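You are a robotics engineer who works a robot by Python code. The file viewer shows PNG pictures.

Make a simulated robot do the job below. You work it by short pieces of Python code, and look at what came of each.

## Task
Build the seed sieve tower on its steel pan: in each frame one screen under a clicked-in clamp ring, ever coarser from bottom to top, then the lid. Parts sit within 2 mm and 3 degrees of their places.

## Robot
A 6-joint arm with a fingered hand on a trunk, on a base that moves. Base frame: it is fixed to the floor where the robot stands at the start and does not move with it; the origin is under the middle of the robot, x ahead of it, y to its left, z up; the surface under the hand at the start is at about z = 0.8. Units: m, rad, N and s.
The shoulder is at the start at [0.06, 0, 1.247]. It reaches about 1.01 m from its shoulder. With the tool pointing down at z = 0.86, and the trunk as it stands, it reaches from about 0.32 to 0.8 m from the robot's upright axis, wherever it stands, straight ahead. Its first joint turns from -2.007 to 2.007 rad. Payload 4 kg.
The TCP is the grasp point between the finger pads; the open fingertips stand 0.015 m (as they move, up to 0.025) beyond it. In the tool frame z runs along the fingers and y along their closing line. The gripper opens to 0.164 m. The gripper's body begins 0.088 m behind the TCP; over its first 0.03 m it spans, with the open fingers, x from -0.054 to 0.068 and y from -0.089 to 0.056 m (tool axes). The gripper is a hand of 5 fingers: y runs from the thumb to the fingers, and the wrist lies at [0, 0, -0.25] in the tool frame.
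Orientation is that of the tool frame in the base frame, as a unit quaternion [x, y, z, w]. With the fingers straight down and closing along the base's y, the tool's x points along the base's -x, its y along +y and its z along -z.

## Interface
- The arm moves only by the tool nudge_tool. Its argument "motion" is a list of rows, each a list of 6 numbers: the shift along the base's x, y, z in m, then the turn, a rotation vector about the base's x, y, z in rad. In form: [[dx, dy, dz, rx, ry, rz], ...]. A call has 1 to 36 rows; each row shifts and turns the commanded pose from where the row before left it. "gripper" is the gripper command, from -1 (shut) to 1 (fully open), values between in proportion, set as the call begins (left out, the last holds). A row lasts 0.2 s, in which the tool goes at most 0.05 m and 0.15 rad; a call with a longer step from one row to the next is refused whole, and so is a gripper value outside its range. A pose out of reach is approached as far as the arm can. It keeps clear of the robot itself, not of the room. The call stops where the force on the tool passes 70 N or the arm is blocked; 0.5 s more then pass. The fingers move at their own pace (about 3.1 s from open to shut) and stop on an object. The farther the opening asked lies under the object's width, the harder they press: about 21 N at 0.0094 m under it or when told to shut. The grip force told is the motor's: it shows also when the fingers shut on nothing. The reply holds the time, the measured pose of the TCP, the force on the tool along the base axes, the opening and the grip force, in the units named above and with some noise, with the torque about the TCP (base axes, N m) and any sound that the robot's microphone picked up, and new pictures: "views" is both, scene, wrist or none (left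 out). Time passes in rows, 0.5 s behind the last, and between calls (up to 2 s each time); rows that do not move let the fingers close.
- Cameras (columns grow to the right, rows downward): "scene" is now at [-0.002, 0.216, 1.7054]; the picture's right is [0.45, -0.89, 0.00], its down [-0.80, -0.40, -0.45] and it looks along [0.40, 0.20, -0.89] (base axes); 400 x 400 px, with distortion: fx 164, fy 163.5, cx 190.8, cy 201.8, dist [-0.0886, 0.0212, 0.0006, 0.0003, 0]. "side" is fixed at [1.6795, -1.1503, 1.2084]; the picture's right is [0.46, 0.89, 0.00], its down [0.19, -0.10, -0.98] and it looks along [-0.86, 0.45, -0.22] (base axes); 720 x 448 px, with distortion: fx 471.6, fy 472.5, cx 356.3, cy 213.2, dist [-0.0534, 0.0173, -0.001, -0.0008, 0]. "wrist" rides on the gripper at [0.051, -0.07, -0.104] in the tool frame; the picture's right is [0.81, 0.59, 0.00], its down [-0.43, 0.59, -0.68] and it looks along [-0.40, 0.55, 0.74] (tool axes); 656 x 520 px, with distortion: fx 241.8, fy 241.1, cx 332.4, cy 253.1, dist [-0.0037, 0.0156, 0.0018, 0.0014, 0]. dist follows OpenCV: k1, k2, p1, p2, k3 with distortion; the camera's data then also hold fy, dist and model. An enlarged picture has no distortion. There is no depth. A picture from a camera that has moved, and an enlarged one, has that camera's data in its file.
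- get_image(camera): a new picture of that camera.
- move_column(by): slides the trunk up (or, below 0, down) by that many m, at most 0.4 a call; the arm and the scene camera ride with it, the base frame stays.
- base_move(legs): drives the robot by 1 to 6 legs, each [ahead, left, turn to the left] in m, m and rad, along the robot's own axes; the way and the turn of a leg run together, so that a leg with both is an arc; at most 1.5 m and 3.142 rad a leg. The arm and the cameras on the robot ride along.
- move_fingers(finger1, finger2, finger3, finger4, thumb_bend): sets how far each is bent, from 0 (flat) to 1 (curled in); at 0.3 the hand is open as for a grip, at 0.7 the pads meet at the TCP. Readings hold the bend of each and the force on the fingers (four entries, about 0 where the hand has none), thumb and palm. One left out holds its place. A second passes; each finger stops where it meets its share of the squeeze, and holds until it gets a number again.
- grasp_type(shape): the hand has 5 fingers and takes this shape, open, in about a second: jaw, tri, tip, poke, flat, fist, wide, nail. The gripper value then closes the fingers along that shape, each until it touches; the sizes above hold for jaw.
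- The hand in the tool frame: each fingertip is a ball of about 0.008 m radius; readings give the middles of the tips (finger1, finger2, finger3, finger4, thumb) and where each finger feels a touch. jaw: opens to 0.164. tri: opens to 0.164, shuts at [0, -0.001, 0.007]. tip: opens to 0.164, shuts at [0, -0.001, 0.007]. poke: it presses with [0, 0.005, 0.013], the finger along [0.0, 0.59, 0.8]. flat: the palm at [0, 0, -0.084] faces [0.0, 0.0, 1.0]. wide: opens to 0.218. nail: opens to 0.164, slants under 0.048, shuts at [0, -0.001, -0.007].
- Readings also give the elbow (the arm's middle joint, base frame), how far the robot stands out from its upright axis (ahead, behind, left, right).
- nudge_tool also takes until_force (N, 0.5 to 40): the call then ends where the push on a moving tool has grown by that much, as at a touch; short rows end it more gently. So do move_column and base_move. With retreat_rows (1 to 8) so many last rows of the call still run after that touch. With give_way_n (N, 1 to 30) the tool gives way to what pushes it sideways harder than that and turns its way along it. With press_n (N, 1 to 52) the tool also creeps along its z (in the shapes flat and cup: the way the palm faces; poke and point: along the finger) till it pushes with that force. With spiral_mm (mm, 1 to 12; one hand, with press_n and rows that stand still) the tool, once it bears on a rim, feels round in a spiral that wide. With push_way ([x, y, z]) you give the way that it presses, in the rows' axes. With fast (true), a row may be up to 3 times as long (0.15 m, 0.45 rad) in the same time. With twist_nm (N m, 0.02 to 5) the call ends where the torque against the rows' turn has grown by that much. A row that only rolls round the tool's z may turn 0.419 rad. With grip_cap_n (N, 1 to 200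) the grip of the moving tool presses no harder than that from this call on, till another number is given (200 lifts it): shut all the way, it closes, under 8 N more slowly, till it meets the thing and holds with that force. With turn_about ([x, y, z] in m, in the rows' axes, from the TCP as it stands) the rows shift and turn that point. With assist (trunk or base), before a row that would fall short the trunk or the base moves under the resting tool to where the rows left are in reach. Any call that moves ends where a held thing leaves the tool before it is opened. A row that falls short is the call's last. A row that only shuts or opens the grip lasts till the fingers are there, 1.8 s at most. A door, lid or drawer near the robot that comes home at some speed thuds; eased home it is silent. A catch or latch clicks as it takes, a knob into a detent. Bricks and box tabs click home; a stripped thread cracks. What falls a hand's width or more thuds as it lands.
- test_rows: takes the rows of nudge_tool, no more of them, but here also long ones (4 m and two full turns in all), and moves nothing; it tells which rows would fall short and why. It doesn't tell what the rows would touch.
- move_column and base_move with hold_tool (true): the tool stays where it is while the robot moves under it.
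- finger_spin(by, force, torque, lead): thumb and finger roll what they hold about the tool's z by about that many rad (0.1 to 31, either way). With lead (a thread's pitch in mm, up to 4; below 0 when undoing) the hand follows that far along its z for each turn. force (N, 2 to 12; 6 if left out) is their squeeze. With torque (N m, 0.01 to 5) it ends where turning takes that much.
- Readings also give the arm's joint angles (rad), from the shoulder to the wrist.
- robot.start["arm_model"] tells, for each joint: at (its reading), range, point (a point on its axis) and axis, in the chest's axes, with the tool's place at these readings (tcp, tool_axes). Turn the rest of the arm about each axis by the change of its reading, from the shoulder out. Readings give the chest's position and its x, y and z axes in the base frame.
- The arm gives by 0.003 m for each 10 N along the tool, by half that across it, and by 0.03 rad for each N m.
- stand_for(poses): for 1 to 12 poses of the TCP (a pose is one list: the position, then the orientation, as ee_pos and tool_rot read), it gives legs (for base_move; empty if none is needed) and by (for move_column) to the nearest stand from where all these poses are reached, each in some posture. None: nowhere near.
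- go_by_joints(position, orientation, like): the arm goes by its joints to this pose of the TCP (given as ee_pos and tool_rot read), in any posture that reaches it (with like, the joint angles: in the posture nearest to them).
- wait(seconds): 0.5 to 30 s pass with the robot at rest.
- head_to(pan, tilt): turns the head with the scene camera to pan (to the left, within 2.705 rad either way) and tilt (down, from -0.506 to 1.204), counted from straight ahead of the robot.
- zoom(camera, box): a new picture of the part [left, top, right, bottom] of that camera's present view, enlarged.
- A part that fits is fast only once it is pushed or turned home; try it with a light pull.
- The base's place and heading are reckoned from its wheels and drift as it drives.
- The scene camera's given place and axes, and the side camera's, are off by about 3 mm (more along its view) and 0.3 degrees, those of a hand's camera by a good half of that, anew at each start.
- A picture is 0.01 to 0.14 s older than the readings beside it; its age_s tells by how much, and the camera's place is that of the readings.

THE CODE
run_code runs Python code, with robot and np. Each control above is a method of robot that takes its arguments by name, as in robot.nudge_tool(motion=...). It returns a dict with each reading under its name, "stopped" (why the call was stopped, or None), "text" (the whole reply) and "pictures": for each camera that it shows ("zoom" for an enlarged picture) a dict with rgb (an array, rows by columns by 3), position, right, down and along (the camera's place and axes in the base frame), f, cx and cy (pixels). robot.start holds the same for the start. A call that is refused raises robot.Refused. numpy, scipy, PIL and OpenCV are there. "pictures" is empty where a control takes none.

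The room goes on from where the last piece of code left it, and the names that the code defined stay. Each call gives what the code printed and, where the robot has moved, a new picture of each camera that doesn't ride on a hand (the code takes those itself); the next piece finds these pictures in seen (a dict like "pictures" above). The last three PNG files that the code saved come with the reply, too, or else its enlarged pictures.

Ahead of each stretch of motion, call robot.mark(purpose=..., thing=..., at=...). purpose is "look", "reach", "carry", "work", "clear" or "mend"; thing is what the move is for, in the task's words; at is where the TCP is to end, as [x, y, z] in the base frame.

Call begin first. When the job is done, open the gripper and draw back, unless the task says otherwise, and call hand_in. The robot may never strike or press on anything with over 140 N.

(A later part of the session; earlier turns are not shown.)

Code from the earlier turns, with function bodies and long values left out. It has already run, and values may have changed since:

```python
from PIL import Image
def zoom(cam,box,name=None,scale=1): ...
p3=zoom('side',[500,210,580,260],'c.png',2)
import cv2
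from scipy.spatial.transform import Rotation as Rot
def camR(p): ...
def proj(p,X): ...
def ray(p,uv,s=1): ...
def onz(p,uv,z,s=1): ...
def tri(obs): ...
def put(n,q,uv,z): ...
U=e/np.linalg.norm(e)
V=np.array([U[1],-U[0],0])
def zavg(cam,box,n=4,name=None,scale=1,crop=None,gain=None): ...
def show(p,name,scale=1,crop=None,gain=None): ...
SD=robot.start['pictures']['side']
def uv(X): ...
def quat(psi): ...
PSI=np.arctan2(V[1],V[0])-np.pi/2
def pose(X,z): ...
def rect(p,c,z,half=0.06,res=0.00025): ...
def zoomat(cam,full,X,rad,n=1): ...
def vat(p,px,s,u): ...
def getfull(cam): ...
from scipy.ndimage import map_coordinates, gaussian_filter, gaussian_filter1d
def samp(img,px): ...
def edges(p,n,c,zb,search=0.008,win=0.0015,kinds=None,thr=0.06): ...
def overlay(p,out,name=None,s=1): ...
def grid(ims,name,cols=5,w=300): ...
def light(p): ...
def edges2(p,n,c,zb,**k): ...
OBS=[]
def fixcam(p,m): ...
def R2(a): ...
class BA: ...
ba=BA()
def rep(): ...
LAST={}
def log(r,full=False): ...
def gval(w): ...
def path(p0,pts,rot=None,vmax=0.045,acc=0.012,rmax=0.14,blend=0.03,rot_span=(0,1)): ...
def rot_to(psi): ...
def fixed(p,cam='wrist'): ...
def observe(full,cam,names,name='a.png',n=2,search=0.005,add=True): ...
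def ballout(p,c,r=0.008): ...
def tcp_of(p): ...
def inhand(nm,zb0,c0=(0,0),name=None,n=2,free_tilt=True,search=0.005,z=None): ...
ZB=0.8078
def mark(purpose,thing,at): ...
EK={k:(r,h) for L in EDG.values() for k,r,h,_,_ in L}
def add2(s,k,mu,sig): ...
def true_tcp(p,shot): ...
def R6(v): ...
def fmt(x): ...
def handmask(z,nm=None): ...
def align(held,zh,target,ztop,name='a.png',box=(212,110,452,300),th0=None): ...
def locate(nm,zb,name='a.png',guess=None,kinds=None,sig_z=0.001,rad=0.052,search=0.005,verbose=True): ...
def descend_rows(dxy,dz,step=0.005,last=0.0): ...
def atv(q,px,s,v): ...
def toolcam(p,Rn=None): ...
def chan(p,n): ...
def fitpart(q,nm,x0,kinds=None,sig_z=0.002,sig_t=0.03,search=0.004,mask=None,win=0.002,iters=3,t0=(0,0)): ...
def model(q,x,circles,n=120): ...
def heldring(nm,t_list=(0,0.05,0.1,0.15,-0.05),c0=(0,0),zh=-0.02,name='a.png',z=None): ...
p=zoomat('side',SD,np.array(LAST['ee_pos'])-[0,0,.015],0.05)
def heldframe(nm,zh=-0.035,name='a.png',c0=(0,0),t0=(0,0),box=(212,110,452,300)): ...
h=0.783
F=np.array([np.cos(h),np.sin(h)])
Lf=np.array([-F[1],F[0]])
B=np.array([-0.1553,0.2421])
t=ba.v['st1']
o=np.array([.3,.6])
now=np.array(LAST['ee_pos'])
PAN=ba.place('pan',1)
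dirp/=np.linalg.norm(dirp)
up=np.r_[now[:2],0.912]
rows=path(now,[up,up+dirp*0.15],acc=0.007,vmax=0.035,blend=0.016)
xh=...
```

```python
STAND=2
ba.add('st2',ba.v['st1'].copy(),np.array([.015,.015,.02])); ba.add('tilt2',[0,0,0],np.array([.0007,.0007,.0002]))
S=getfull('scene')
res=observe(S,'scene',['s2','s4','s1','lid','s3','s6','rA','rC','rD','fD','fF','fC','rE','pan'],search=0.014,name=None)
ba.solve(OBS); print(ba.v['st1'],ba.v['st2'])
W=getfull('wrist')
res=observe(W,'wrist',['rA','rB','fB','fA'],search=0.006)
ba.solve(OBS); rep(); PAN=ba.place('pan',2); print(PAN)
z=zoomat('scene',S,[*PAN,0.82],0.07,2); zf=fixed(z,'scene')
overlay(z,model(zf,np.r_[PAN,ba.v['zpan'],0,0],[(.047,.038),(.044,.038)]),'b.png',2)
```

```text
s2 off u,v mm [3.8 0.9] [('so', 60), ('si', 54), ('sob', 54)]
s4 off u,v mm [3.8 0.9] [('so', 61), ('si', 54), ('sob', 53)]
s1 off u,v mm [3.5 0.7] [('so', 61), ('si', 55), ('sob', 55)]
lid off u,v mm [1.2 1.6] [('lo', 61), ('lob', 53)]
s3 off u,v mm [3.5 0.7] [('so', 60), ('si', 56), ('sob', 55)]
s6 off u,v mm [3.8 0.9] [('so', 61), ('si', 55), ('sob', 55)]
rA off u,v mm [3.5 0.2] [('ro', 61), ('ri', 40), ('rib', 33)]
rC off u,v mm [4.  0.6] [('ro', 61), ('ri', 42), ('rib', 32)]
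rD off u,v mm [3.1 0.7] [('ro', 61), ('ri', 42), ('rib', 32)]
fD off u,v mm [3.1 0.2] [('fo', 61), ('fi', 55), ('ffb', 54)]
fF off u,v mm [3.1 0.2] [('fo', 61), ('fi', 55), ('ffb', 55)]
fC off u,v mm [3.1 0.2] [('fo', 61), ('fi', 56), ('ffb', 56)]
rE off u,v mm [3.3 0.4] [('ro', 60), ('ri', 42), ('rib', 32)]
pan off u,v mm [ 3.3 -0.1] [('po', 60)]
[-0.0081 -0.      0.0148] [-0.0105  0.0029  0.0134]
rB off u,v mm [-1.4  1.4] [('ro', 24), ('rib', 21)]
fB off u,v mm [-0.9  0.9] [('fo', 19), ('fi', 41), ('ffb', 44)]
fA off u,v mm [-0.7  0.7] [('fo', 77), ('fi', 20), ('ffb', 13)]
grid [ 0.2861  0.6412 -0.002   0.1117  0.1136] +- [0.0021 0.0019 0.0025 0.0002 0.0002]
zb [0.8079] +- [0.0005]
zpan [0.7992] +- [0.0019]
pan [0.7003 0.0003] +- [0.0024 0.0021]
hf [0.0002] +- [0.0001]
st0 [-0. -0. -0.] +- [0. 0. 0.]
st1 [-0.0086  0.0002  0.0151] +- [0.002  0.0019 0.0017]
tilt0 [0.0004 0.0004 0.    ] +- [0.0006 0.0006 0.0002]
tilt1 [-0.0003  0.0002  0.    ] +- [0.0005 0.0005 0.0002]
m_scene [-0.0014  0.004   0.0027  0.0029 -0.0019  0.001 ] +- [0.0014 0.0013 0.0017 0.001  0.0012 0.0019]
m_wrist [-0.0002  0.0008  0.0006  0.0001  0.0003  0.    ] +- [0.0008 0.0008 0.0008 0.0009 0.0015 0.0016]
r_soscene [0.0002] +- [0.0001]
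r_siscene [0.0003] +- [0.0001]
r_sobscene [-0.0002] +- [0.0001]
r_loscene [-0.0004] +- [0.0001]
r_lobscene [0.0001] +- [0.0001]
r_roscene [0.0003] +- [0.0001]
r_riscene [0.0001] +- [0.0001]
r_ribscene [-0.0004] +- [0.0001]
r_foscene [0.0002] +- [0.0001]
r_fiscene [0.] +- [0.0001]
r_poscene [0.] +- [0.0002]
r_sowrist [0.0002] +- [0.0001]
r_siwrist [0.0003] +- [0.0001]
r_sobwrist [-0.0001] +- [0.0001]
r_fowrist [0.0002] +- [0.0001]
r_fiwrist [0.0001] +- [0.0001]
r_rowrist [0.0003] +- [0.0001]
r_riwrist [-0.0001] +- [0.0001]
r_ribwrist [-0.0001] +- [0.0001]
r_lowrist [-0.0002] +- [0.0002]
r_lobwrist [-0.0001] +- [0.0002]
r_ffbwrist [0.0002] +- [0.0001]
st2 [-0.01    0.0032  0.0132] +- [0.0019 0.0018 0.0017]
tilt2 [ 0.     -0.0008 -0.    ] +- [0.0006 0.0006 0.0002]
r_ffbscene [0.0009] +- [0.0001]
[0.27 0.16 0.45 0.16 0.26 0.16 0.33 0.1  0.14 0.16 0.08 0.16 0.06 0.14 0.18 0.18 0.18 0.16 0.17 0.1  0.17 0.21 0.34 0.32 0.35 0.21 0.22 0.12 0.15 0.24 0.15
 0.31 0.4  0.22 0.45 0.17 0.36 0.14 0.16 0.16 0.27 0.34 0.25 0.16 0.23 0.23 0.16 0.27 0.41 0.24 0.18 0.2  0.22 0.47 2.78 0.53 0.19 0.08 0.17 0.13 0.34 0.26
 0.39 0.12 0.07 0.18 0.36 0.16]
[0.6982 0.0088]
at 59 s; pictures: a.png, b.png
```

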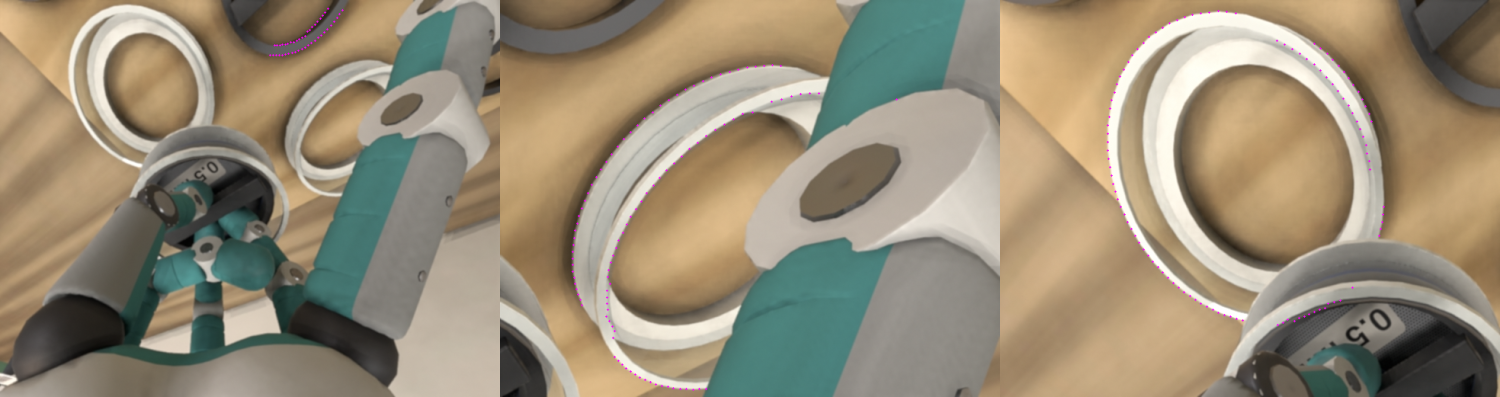

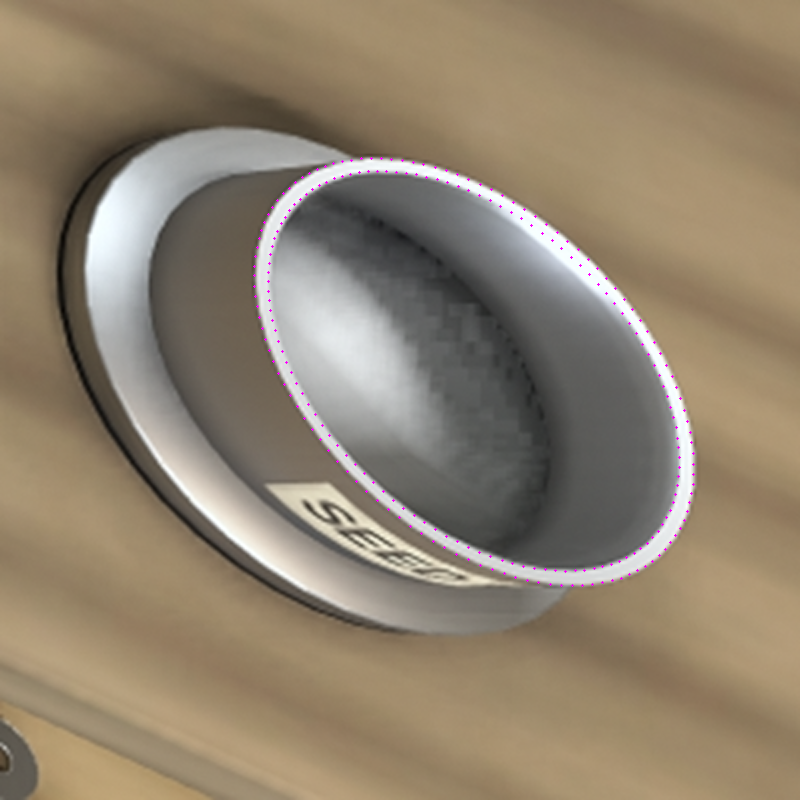

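```python
PS_NOW=PSI+ba.v['grid'][2]+ba.v['st2'][2]
ZP=0.8375
now=np.array(LAST['ee_pos']); lev=-np.r_[xh[3:],0]; off=Rot.from_rotvec(lev).apply(xh[:3])
tgt=np.r_[PAN,ZP+0.010]-off
rows=path(now,[[*tgt[:2],0.905],tgt],rot=lev,acc=0.007,vmax=0.045,blend=0.02)
print(len(rows),robot.test_rows(motion=rows)['text'].split('\n')[0])
log(robot.nudge_tool(motion=rows)); print(tgt)
xh,z,q,mk=heldframe('fE',zh=-0.036,c0=off[:2],box=(192,70,472,292))
W=getfull('wrist')
p=zoomat('side',SD,np.r_[PAN,0.85],0.075); show(p,'b.png',2)
S=getfull('scene'); p=zoomat('scene',S,np.r_[PAN,0.85],0.08,2); show(p,'c.png',2)
```

```text
20 every row is in reach
t: 63.6 | ee_pos: [0.694, 0.0074, 0.8845] | force: [-0.7, 0.4, -1.4] | ft_torque: [0.0, -0.01, 0.0] | grip_width: 0.1035 | grip_force: 10.4 | finger forces: [0.0, 5.7, 5.6, 0.1, 11.1, 0.1] | touch: [-, [0.0075, 0.0103, 0.0091], [-0.0085, 0.0102, 0.0091], -, [-0.0006, -0.002, 0.0072]] | joints allow a turn about the tool's z of: [4.014, -1.92]
[0.696  0.0079 0.8834]
fE held u,v,z mm [ -1.1   2.8 -35.5] tilt deg [-1.1 -0.2] 0.81 [19, 35, 33]
at 64 s; pictures: scene, side, a.png, b.png, c.png
```

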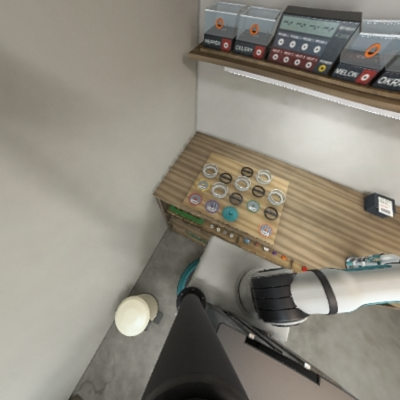

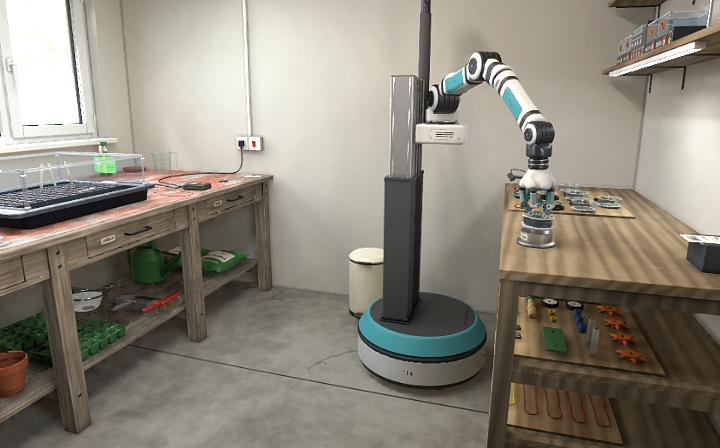

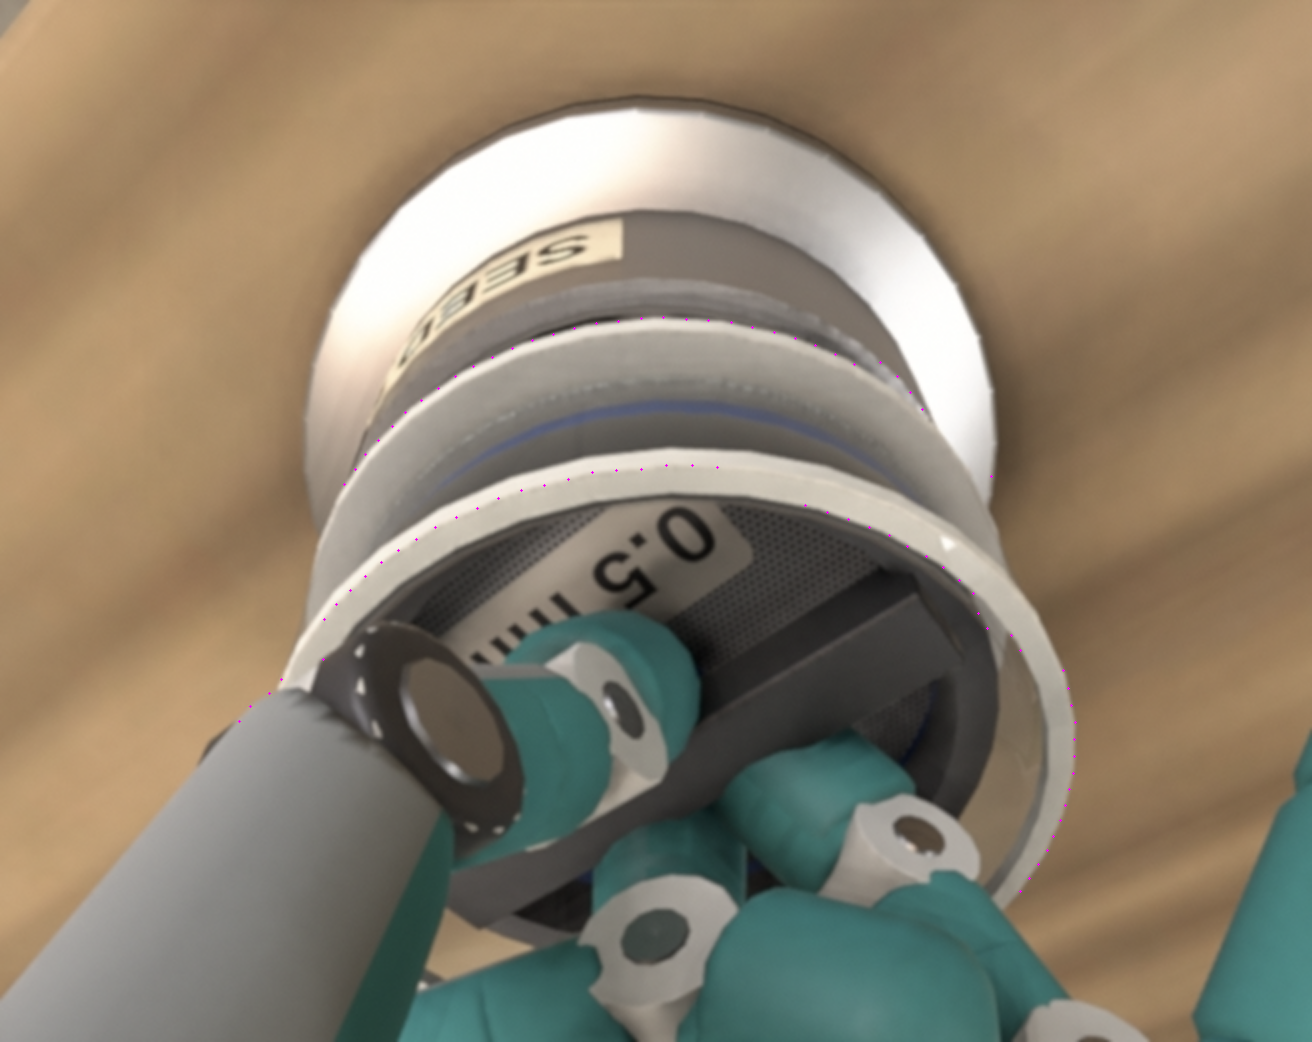

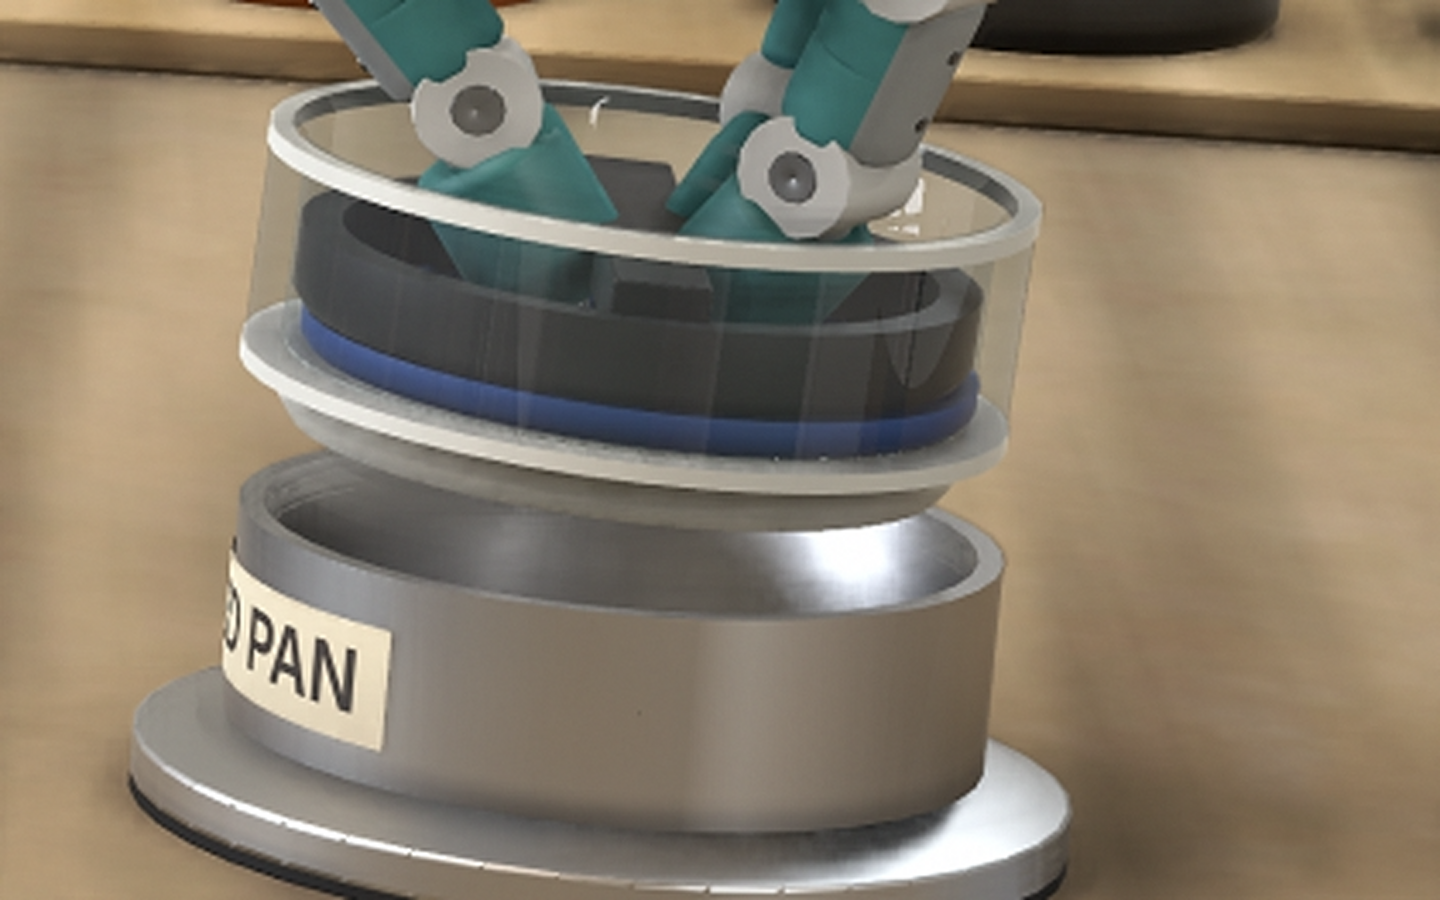

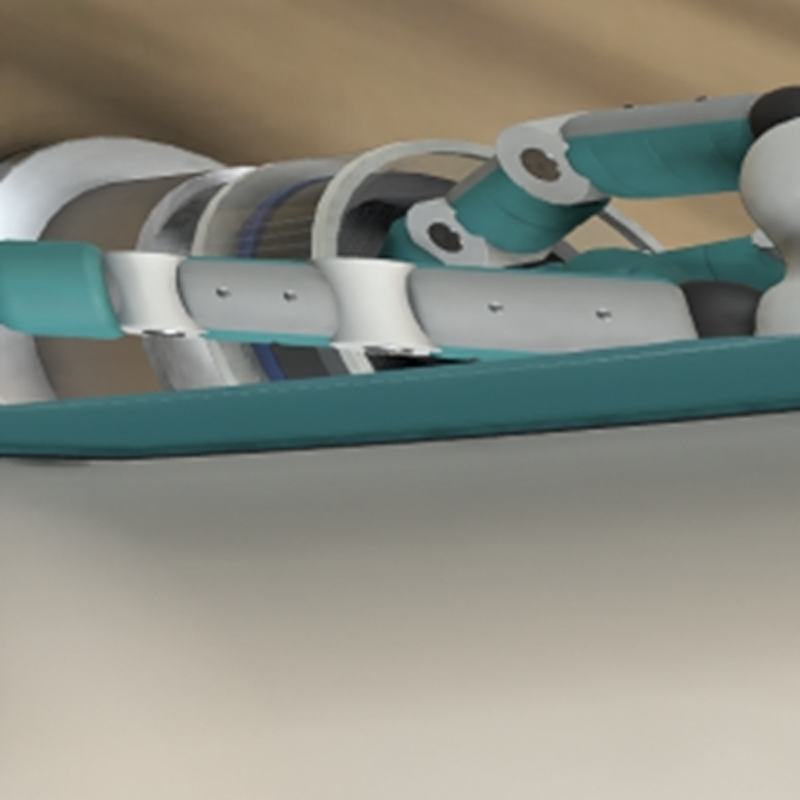

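```python
EDGP=[('pb',.058,.008,'near',1),('pj',.047,.008,'near',-1)]
for k,r,h,_,_ in EDGP: EK[k]=(r,h)
def bestframe(q,mk,nm,c0,zh,tl=(-0.05,0,0.04,0.08,0.12)):
    best=None
    for tu in tl:
        c=np.array(c0)-V[:2]*tu*0.028*0
        xh,o1,e1=fitpart(q,nm,[c[0],c[1],zh],mask=mk,sig_z=0.001,sig_t=0.05,t0=(U*tu)[:2]); sc=e1/np.sqrt(sum(len(p_) for k,p_ in o1))
        if best is None or sc<best[3]: best=(xh,o1,e1,sc)
    print(nm,'held',fmt(best[0]),round(best[2],2),[len(p_) for k,p_ in best[1]]); return best[0],best[1]
xh,o1=bestframe(q,mk,'fE',off[:2],-0.036)
T=np.array(LAST['ee_pos'])
xp,o2,e2=fitpart(q,'pan',[*(PAN-T[:2]),ZP-0.038-T[2]],kinds=EDGP,sig_z=0.0015,sig_t=0.002,mask=mk); print('pan',fmt(xp),e2,[len(p_) for k,p_ in o2],T+xp[:3])
overlay(z,o1+o2+model(q,xp,[(.047,.038),(.044,.038)],60),'a.png',2)
d=xp[:2]-xh[:2]; print(d@U[:2],d@V[:2])
```

```text
fE held u,v,z mm [ -0.5   1.4 -36. ] tilt deg [3.2 0.6] 0.34 [16, 41, 35]
pan u,v,z mm [ -3.    3.6 -83.4] tilt deg [0. 0.] 0.7587335143543343 [32, 38] [0.6987 0.0078 0.8011]
-0.0024856513958638306 0.002243016271269381
at 64 s; pictures: a.png
```

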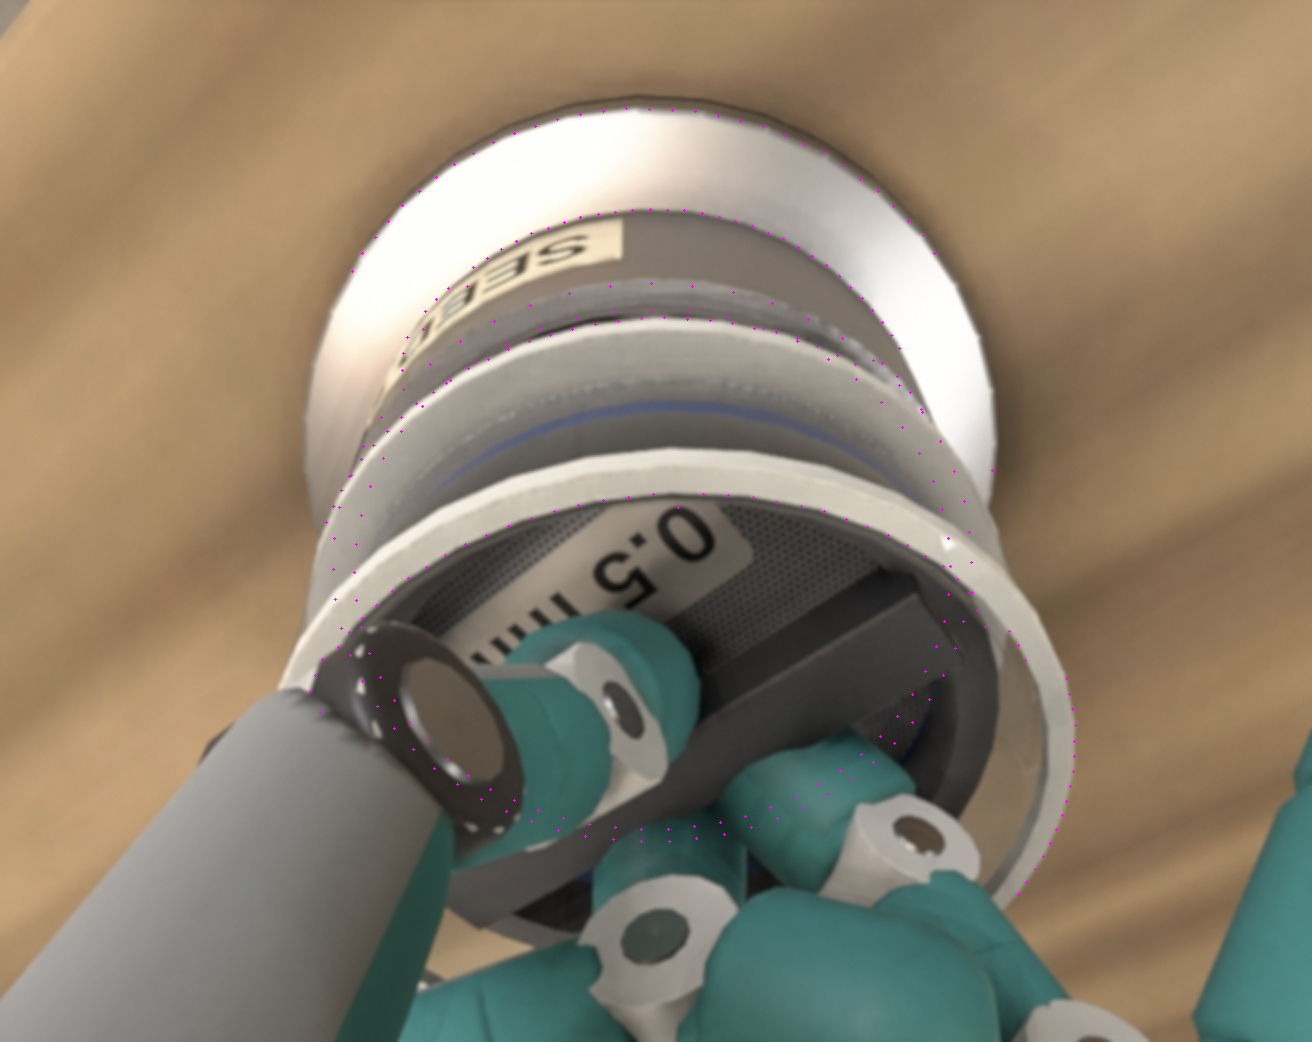

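```python
d=(-0.002*U+0.0016*V)[:2]
rows=[R6([d[0],d[1],-0.003]),R6([0,0,-0.004]),R6([0,0,-0.003])]+[R6([0,0,-0.002])]*9
log(robot.nudge_tool(motion=rows,until_force=15),True)
z=zavg('wrist',(192,70,472,292),2); q=toolcam(z); mk=handmask(z)
xh,o1=bestframe(q,mk,'fE',off[:2],-0.036); overlay(z,o1,'a.png',2)
p=zoomat('side',SD,np.r_[PAN,0.845],0.075); show(p,'b.png',2)
```

```text
t: 66.7
ee_pos: [0.6981, 0.006, 0.8659]
tool_rot: [0.383, 0.923, 0.021, 0.012]
force: [-2.9, -0.2, 2.4]
ft_torque: [0.05, -0.01, -0.02]
grip_width: 0.1034
grip_force: 13.0
shape: fingers
bend: [0.0, 0.65, 0.65, 1.0, 0.7]
finger forces: [0.1, 6.0, 5.8, 0.0, 13.8, 0.1]
fingertips: [[0.1131, -0.0372, -0.0106], [0.008, 0.0131, 0.0094], [-0.0076, 0.0143, 0.0089], [0.0202, 0.0055, -0.0464], [-0.0002, -0.0063, 0.0066]]
touch: [-, [0.0083, 0.0092, 0.0086], [-0.0071, 0.01, 0.0095], -, [-0.0002, -0.0034, 0.0066]]
joint angles: [1.004, 1.201, 0.0, 1.04, 0.047, 0.869, -1.033]
elbow: [0.356, 0.0749, 1.3389]
joints allow a turn about the tool's z of: [4.014, -1.92]
trunk travel left (down, up): [-0.775, 0.215]
robot x, y, heading: [-0.0274, 0.1001, 0.783]
stands out: [0.492, 0.336, 0.317, 0.639]
chest position: [-0.0222, 0.1048, 1.2468]
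chest axes: [[0.7072, 0.707, -0.0007], [-0.707, 0.7072, 0.001], [0.0012, -0.0002, 1.0]]
head pan, tilt: [0.463, 1.107]
stopped in row 12: the force on the tool changed by as much as was asked; the commanded pose now lies on the row's line, as far along as the tool got
fE held u,v,z mm [  0.1   2.4 -35.7] tilt deg [0.6 0.8] 0.33 [18, 40, 35]
at 67 s; pictures: scene, side, a.png, b.png
```

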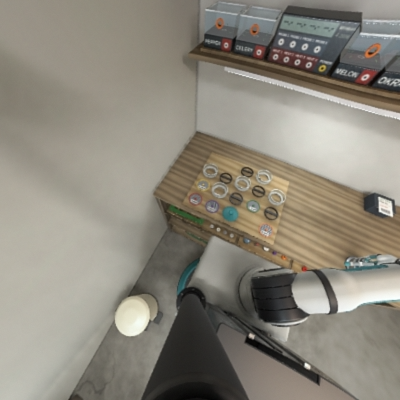

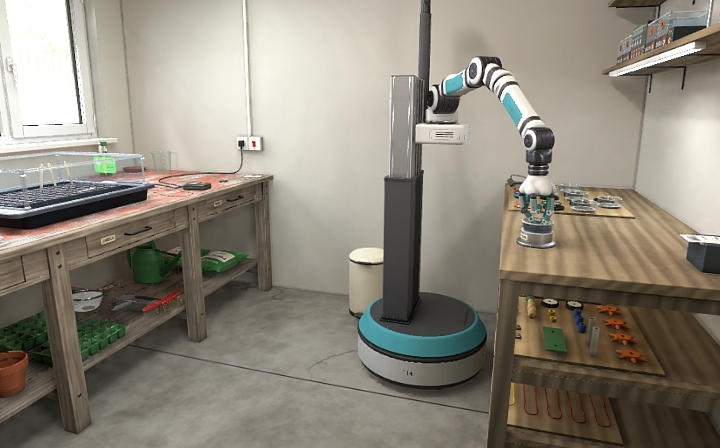

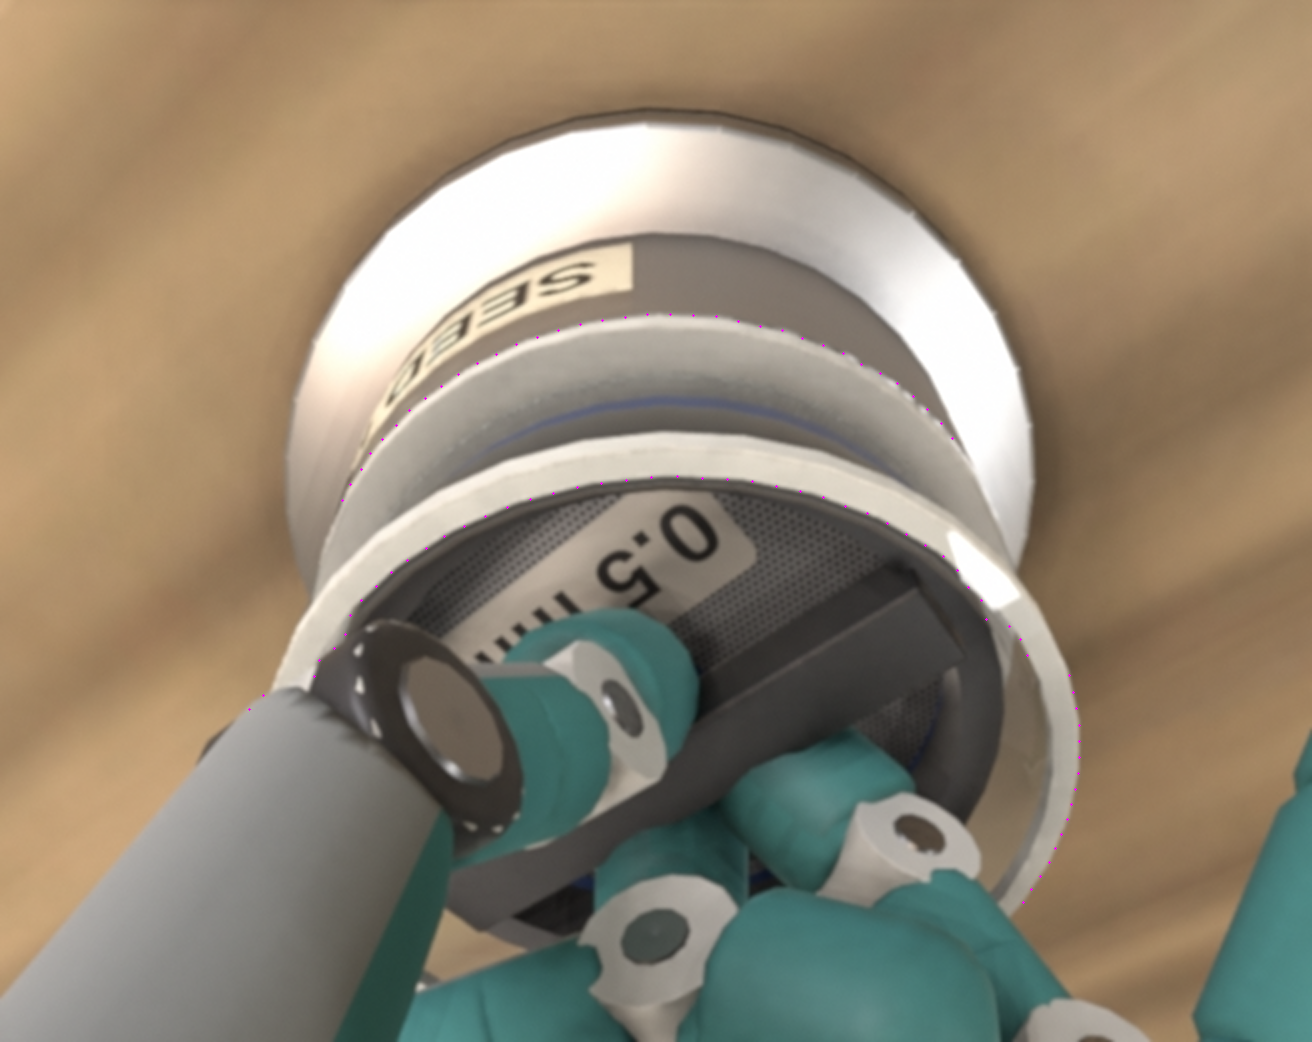

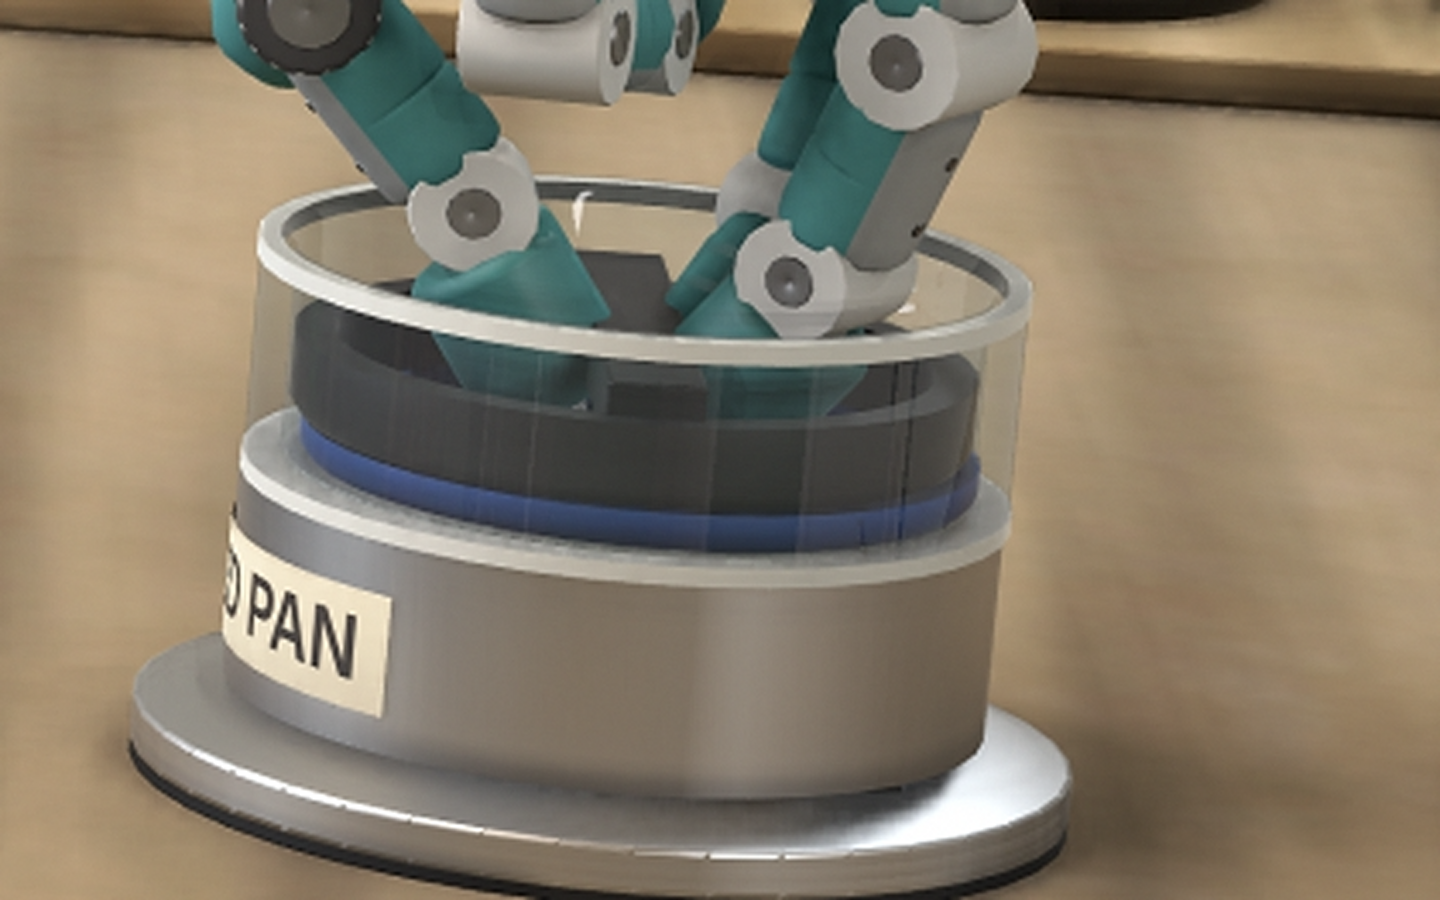

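```python
PANZ=0.838
TOWER=np.array(LAST['ee_pos'][:2])+xh[:2]; print('tower',TOWER)
def release_and_go(thing,nxt,nxt_thing,zgrip,f=0.63,t=0.645,zclear=None,zhover=0.872):
    now=np.array(LAST['ee_pos'])
    mark('clear',thing,now+[0,0,0.03])
    log(robot.move_fingers(finger2=f,finger3=f,thumb_bend=t)); print(LAST['bend'],LAST['fingertips'])
    if max(LAST['finger forces'])>1.0: print('STILL TOUCHING'); return False
    return True
def go_hover(nxt,nxt_thing,zgrip,zclear,zhover=0.872,aim=(0,0)):
    now=np.array(LAST['ee_pos']); c=ba.place(nxt,STAND)-np.array(aim)
    mark('reach',nxt_thing,[*c,zgrip])
    far=np.linalg.norm(c-now[:2]); dirv=(c-now[:2])/far
    pts=[[*now[:2],zclear+0.012]]
    if far>0.4 and zclear>0.9: pts+=[[*(now[:2]+dirv*0.2),zclear+0.012]]
    pts+=[[*c,zhover+0.018],[*c,zhover]] if far>0.3 else [[*c,zhover]]
    rows=path(now,pts,rot=rot_to(PS_NOW),acc=0.009,vmax=0.048,blend=0.014,rot_span=(0.1,0.9))
    t=robot.test_rows(motion=rows)['text'].split('\n')[0]; print(len(rows),t)
    assert t.startswith('every')
    log(robot.nudge_tool(motion=rows))
if release_and_go('frame with 0.5 mm screen','s1','1 mm screen',0.826):
    go_hover('s1','1 mm screen',0.826,0.89)
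    xr=locate('s1',ZB)
    p=zoomat('side',SD,np.r_[PAN,0.845],0.075); show(p,'b.png',2)
```

```text
tower [0.6998 0.0077]
t: 68.0 | ee_pos: [0.6986, 0.0071, 0.8655] | force: [0.3, -0.3, 0.6] | mean force: [-0.59, 0.09, 0.61] | ft_torque: [0.01, 0.01, -0.03] | grip_width: 0.1008 | grip_force: 0.4 | finger forces: [0.0, 0.5, 0.0, 0.0, 0.0, 0.1] | touch: [-, [0.0272, 0.0365, -0.0037], -, -, -]
[0.0, 0.64, 0.64, 1.0, 0.65] [[0.1131, -0.0372, -0.0106], [0.013, 0.0171, 0.0068], [-0.0115, 0.0162, 0.0057], [0.0202, 0.0055, -0.0464], [-0.0003, -0.0199, 0.0069]]
26 every row is in reach
t: 74.2 | ee_pos: [0.0779, 0.762, 0.8698] | force: [0.3, 0.3, -0.4] | ft_torque: [0.0, -0.02, -0.01] | grip_width: 0.1008 | grip_force: 0.0 | finger forces: [0.1, 0.0, 0.0, 0.0, 0.0, 0.0] | joints allow a turn about the tool's z of: [2.269, -3.665]
s1 from TCP u,v,z mm [  1.1  -1.4 -61.4] tilt deg [ 0. -0.] 0.34 [('so', 55), ('si', 40), ('sob', 37)] | against plan uv [ 0.5 -1.4]
at 74 s; pictures: scene, side, a.png, b.png
```

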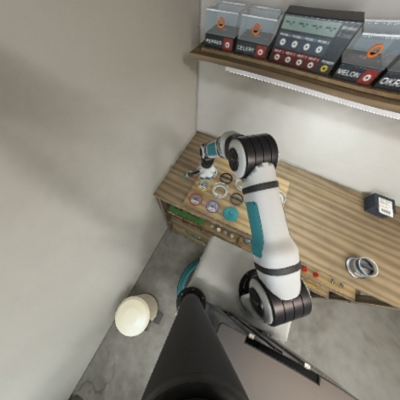

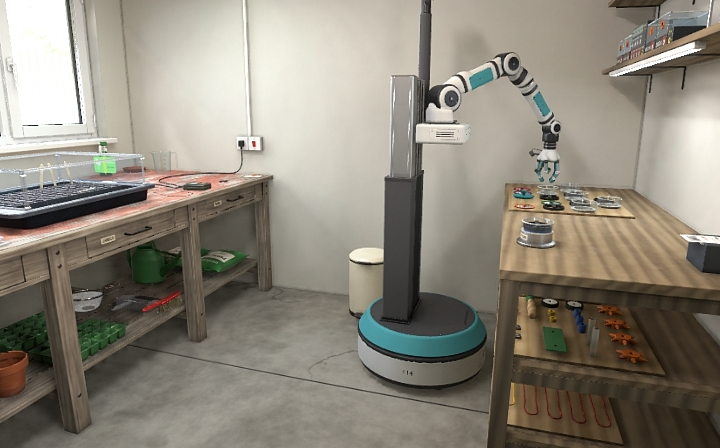

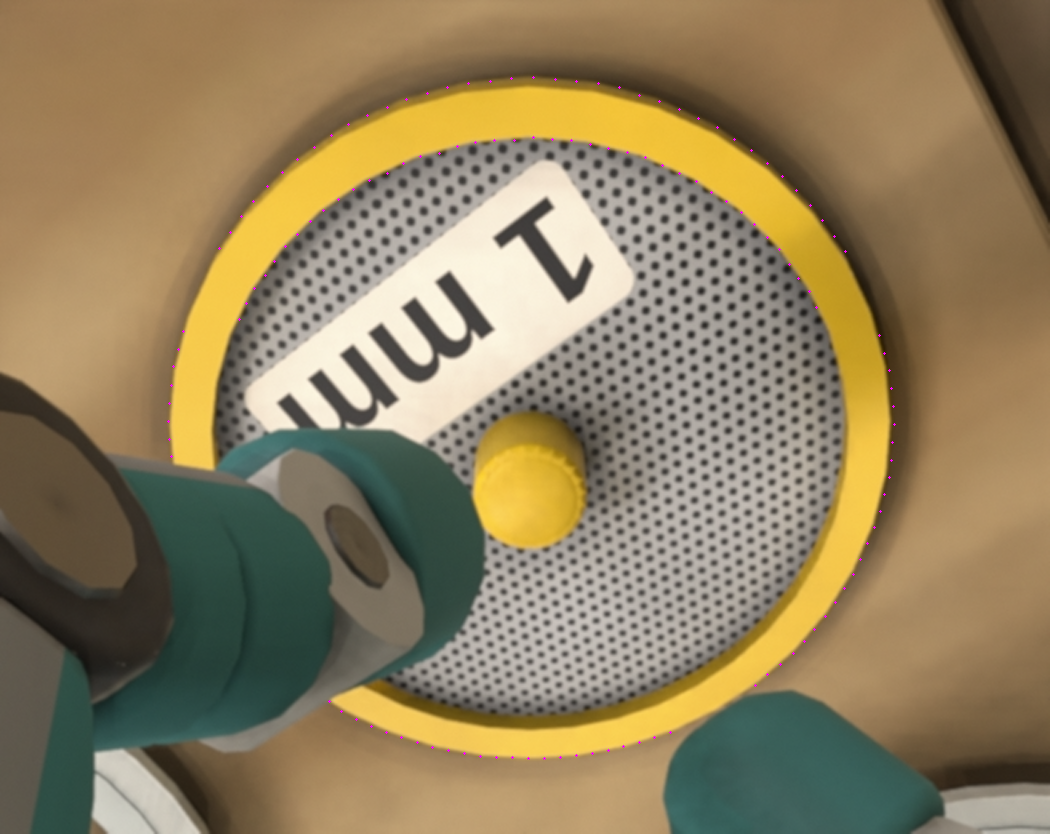

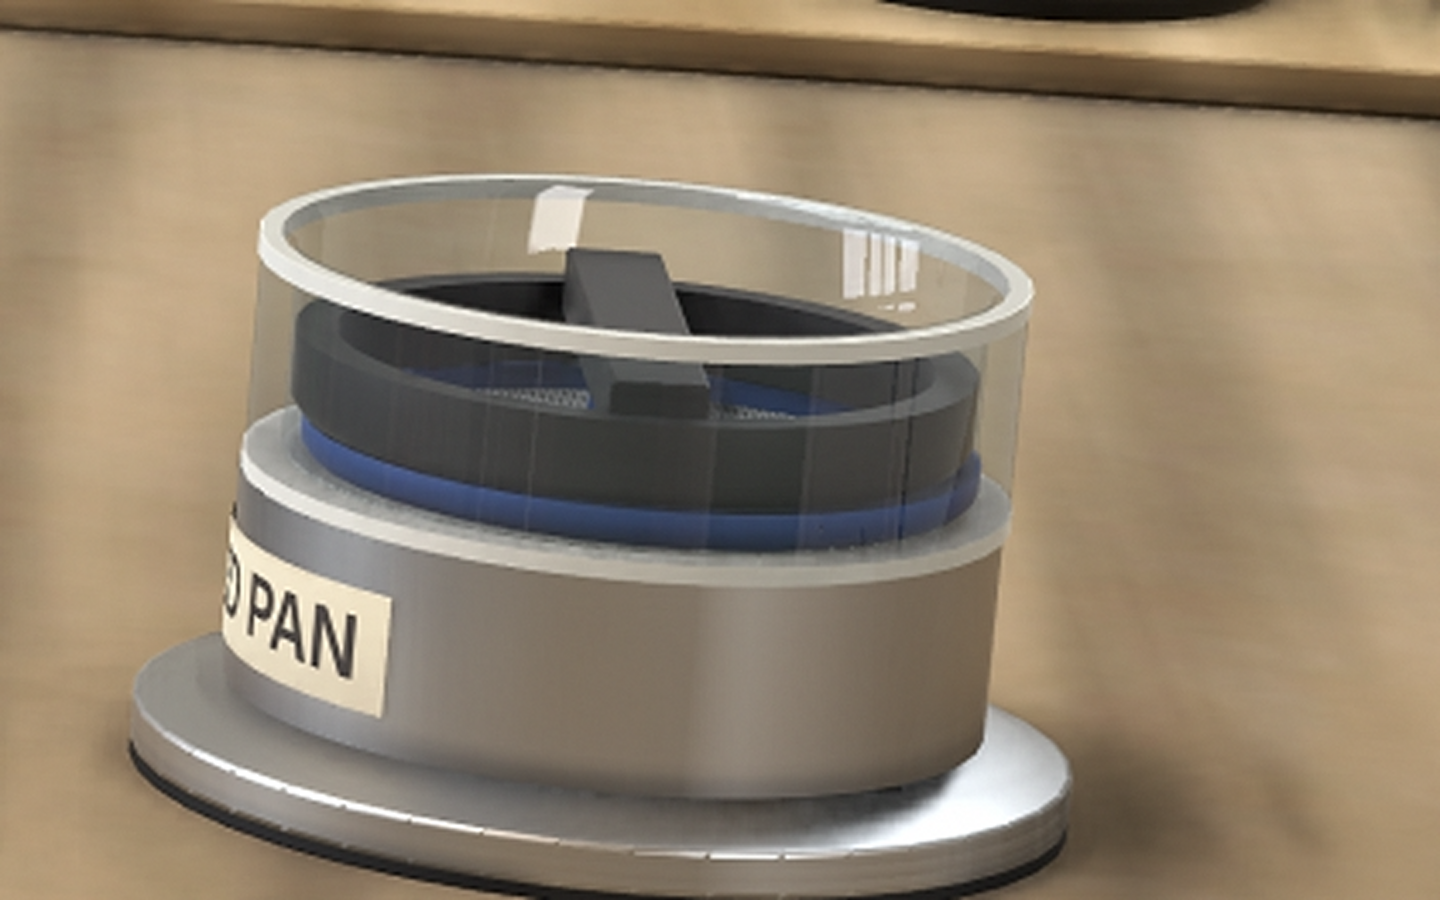

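```python
z66,q66,xh66=z,q,xh.copy()
W=getfull('wrist'); zz=zoomat('wrist',W,[*ba.place('s1',2),ZB+0.005],0.052,2); qq_=toolcam(zz)
xs,o,e=fitpart(qq_,'s1',xr[:3],sig_z=0.001,sig_t=0.002,mask=handmask(zz))
def rectq(z,q,x,h,half=0.05,res=0.000125):
    g=np.arange(-half,half,res)+res/2; A,Bv=np.meshgrid(-g,-g); R=Rot.from_rotvec([x[3],x[4],0]).as_matrix()
    X=(A[...,None]*U+Bv[...,None]*V+np.array([0,0,h])).reshape(-1,3)@R.T+x[:3]
    px=proj(q,X).reshape(len(g),len(g),2).astype(np.float32)
    return cv2.remap(z['rgb'].astype(np.float32),px[...,0],px[...,1],cv2.INTER_CUBIC)
A=rectq(zz,qq_,xs,0.0015); B=rectq(z66,q66,xh66,0.0105)
for I in(A,B):
    for k in range(0,800,40): I[k,::4]=(255,0,255); I[::4,k]=(255,0,255)
Image.fromarray(np.clip(np.hstack([A,B]),0,255).astype(np.uint8)).save('a.png')
```

```text
at 74 s; pictures: a.png
```

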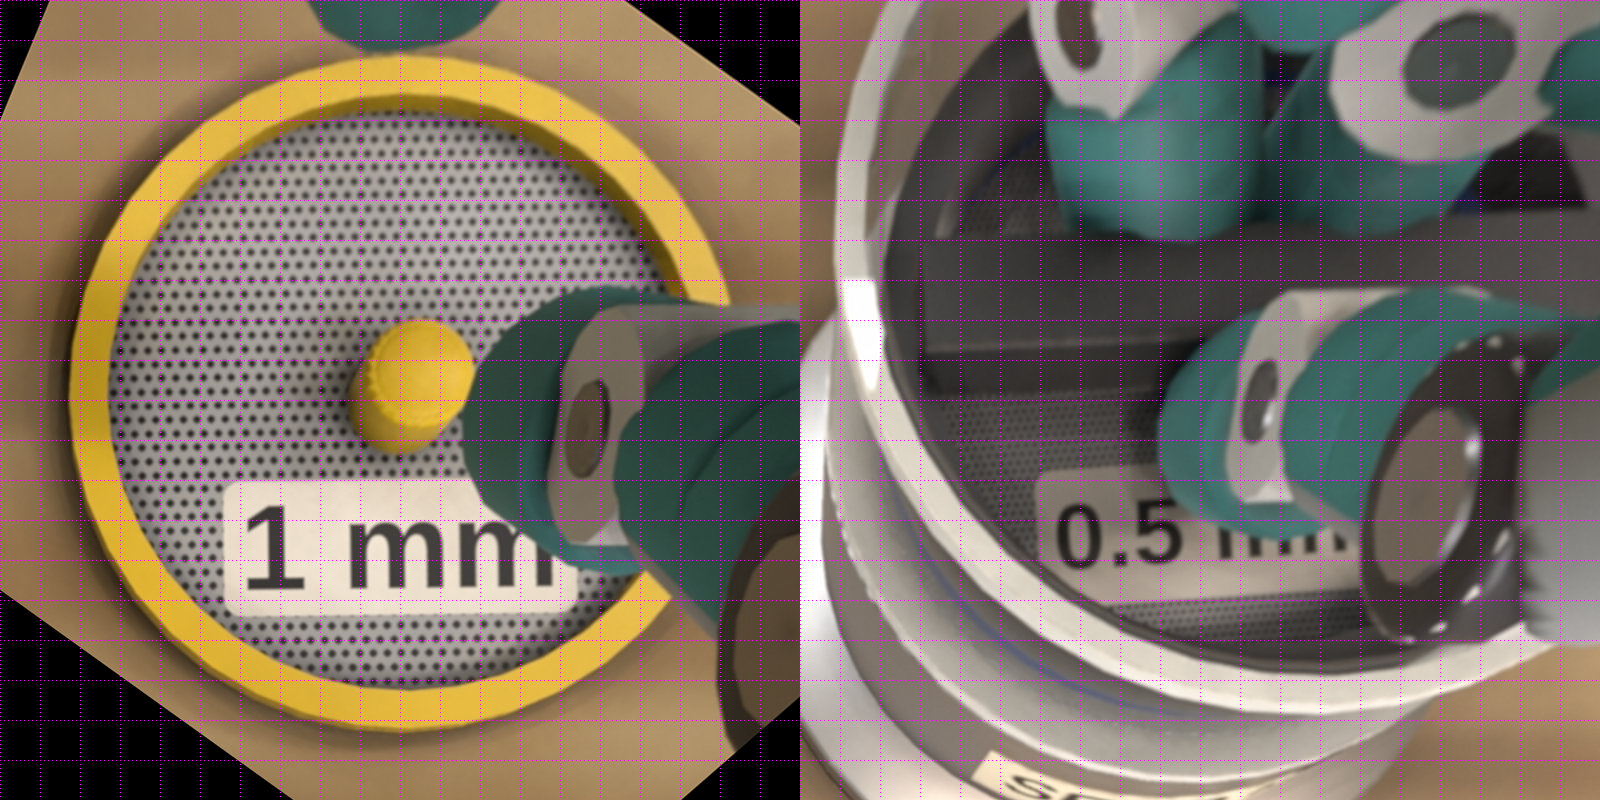

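```python
# side camera: re-aim it on the pan, then draw the tower in a rectified vertical plane (v, z) through its axis
def side_plane(zc,half_z=0.035,res=0.0001,n=4,name=None):
    p=zoomat('side',SD,SPAN+[0,0,zc-SPAN[2]],max(0.065,half_z*1.8),n)
    w=SPAN-p['position']; w[2]=0; w/=np.linalg.norm(w); e=np.array([w[1],-w[0],0])
    a=np.arange(-0.062,0.062,res)+res/2; b=zc+half_z-np.arange(0,2*half_z,res)-res/2
    X=np.r_[SPAN[:2],0]+a[None,:,None]*e+b[:,None,None]*np.array([0,0,1.])
    px=proj(p,X.reshape(-1,3)).reshape(len(b),len(a),2).astype(np.float32)
    I=cv2.remap(p['rgb'].astype(np.float32),px[...,0],px[...,1],cv2.INTER_CUBIC)
    if name: Image.fromarray(np.clip(I,0,255).astype(np.uint8)).save(name)
    return I,a,b,e
d=ray(p3,[(662,377)],2)[0]; C=p3['position']; t=(np.array([0.7003,0.0003])-C[:2])@d[:2]/(d[:2]@d[:2]); SPAN=C+t*d; print(SPAN)
I,a,b,e=side_plane(SPAN[2]+0.002,0.042,name='a.png'); print(e@U,e@V)
def edge_at(I,a,b,z,x0,ch,win=0.002,dz=0.0006):
    rows=np.abs(b-z)<dz; pr=gaussian_filter1d(ch(I[rows]).mean(0),1.5,order=1); m=np.nonzero(np.abs(a-x0)<win)[0]; k=m[np.abs(pr[m]).argmax()]; return a[k]
lum=lambda I:I.sum(-1); blue=lambda I:I[...,2]-I[...,0]
z0=SPAN[2]
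for nm,dz,r,ch in[('pan',-0.008,.047,blue),('pan',-0.004,.047,blue),('flange',0.001,.047,lum),('screen',0.004,.0414,blue),('ring',0.011,.0415,lum),('rim',0.029,.047,lum)]:
    l,r_=edge_at(I,a,b,z0+dz,-r,ch),edge_at(I,a,b,z0+dz,r,ch); print(nm,'centre mm',round(500*(l+r_),2),'dia',round(1000*(r_-l),1))
```

```text
[ 0.6965 -0.0029  0.8383]
-0.06523456406052747 0.9978699572849326
pan centre mm -0.65 dia 94.6
pan centre mm -0.45 dia 94.2
flange centre mm -0.4 dia 94.1
screen centre mm 1.5 dia 82.9
ring centre mm -0.05 dia 84.0
rim centre mm -0.9 dia 92.9
at 74 s; pictures: a.png
```

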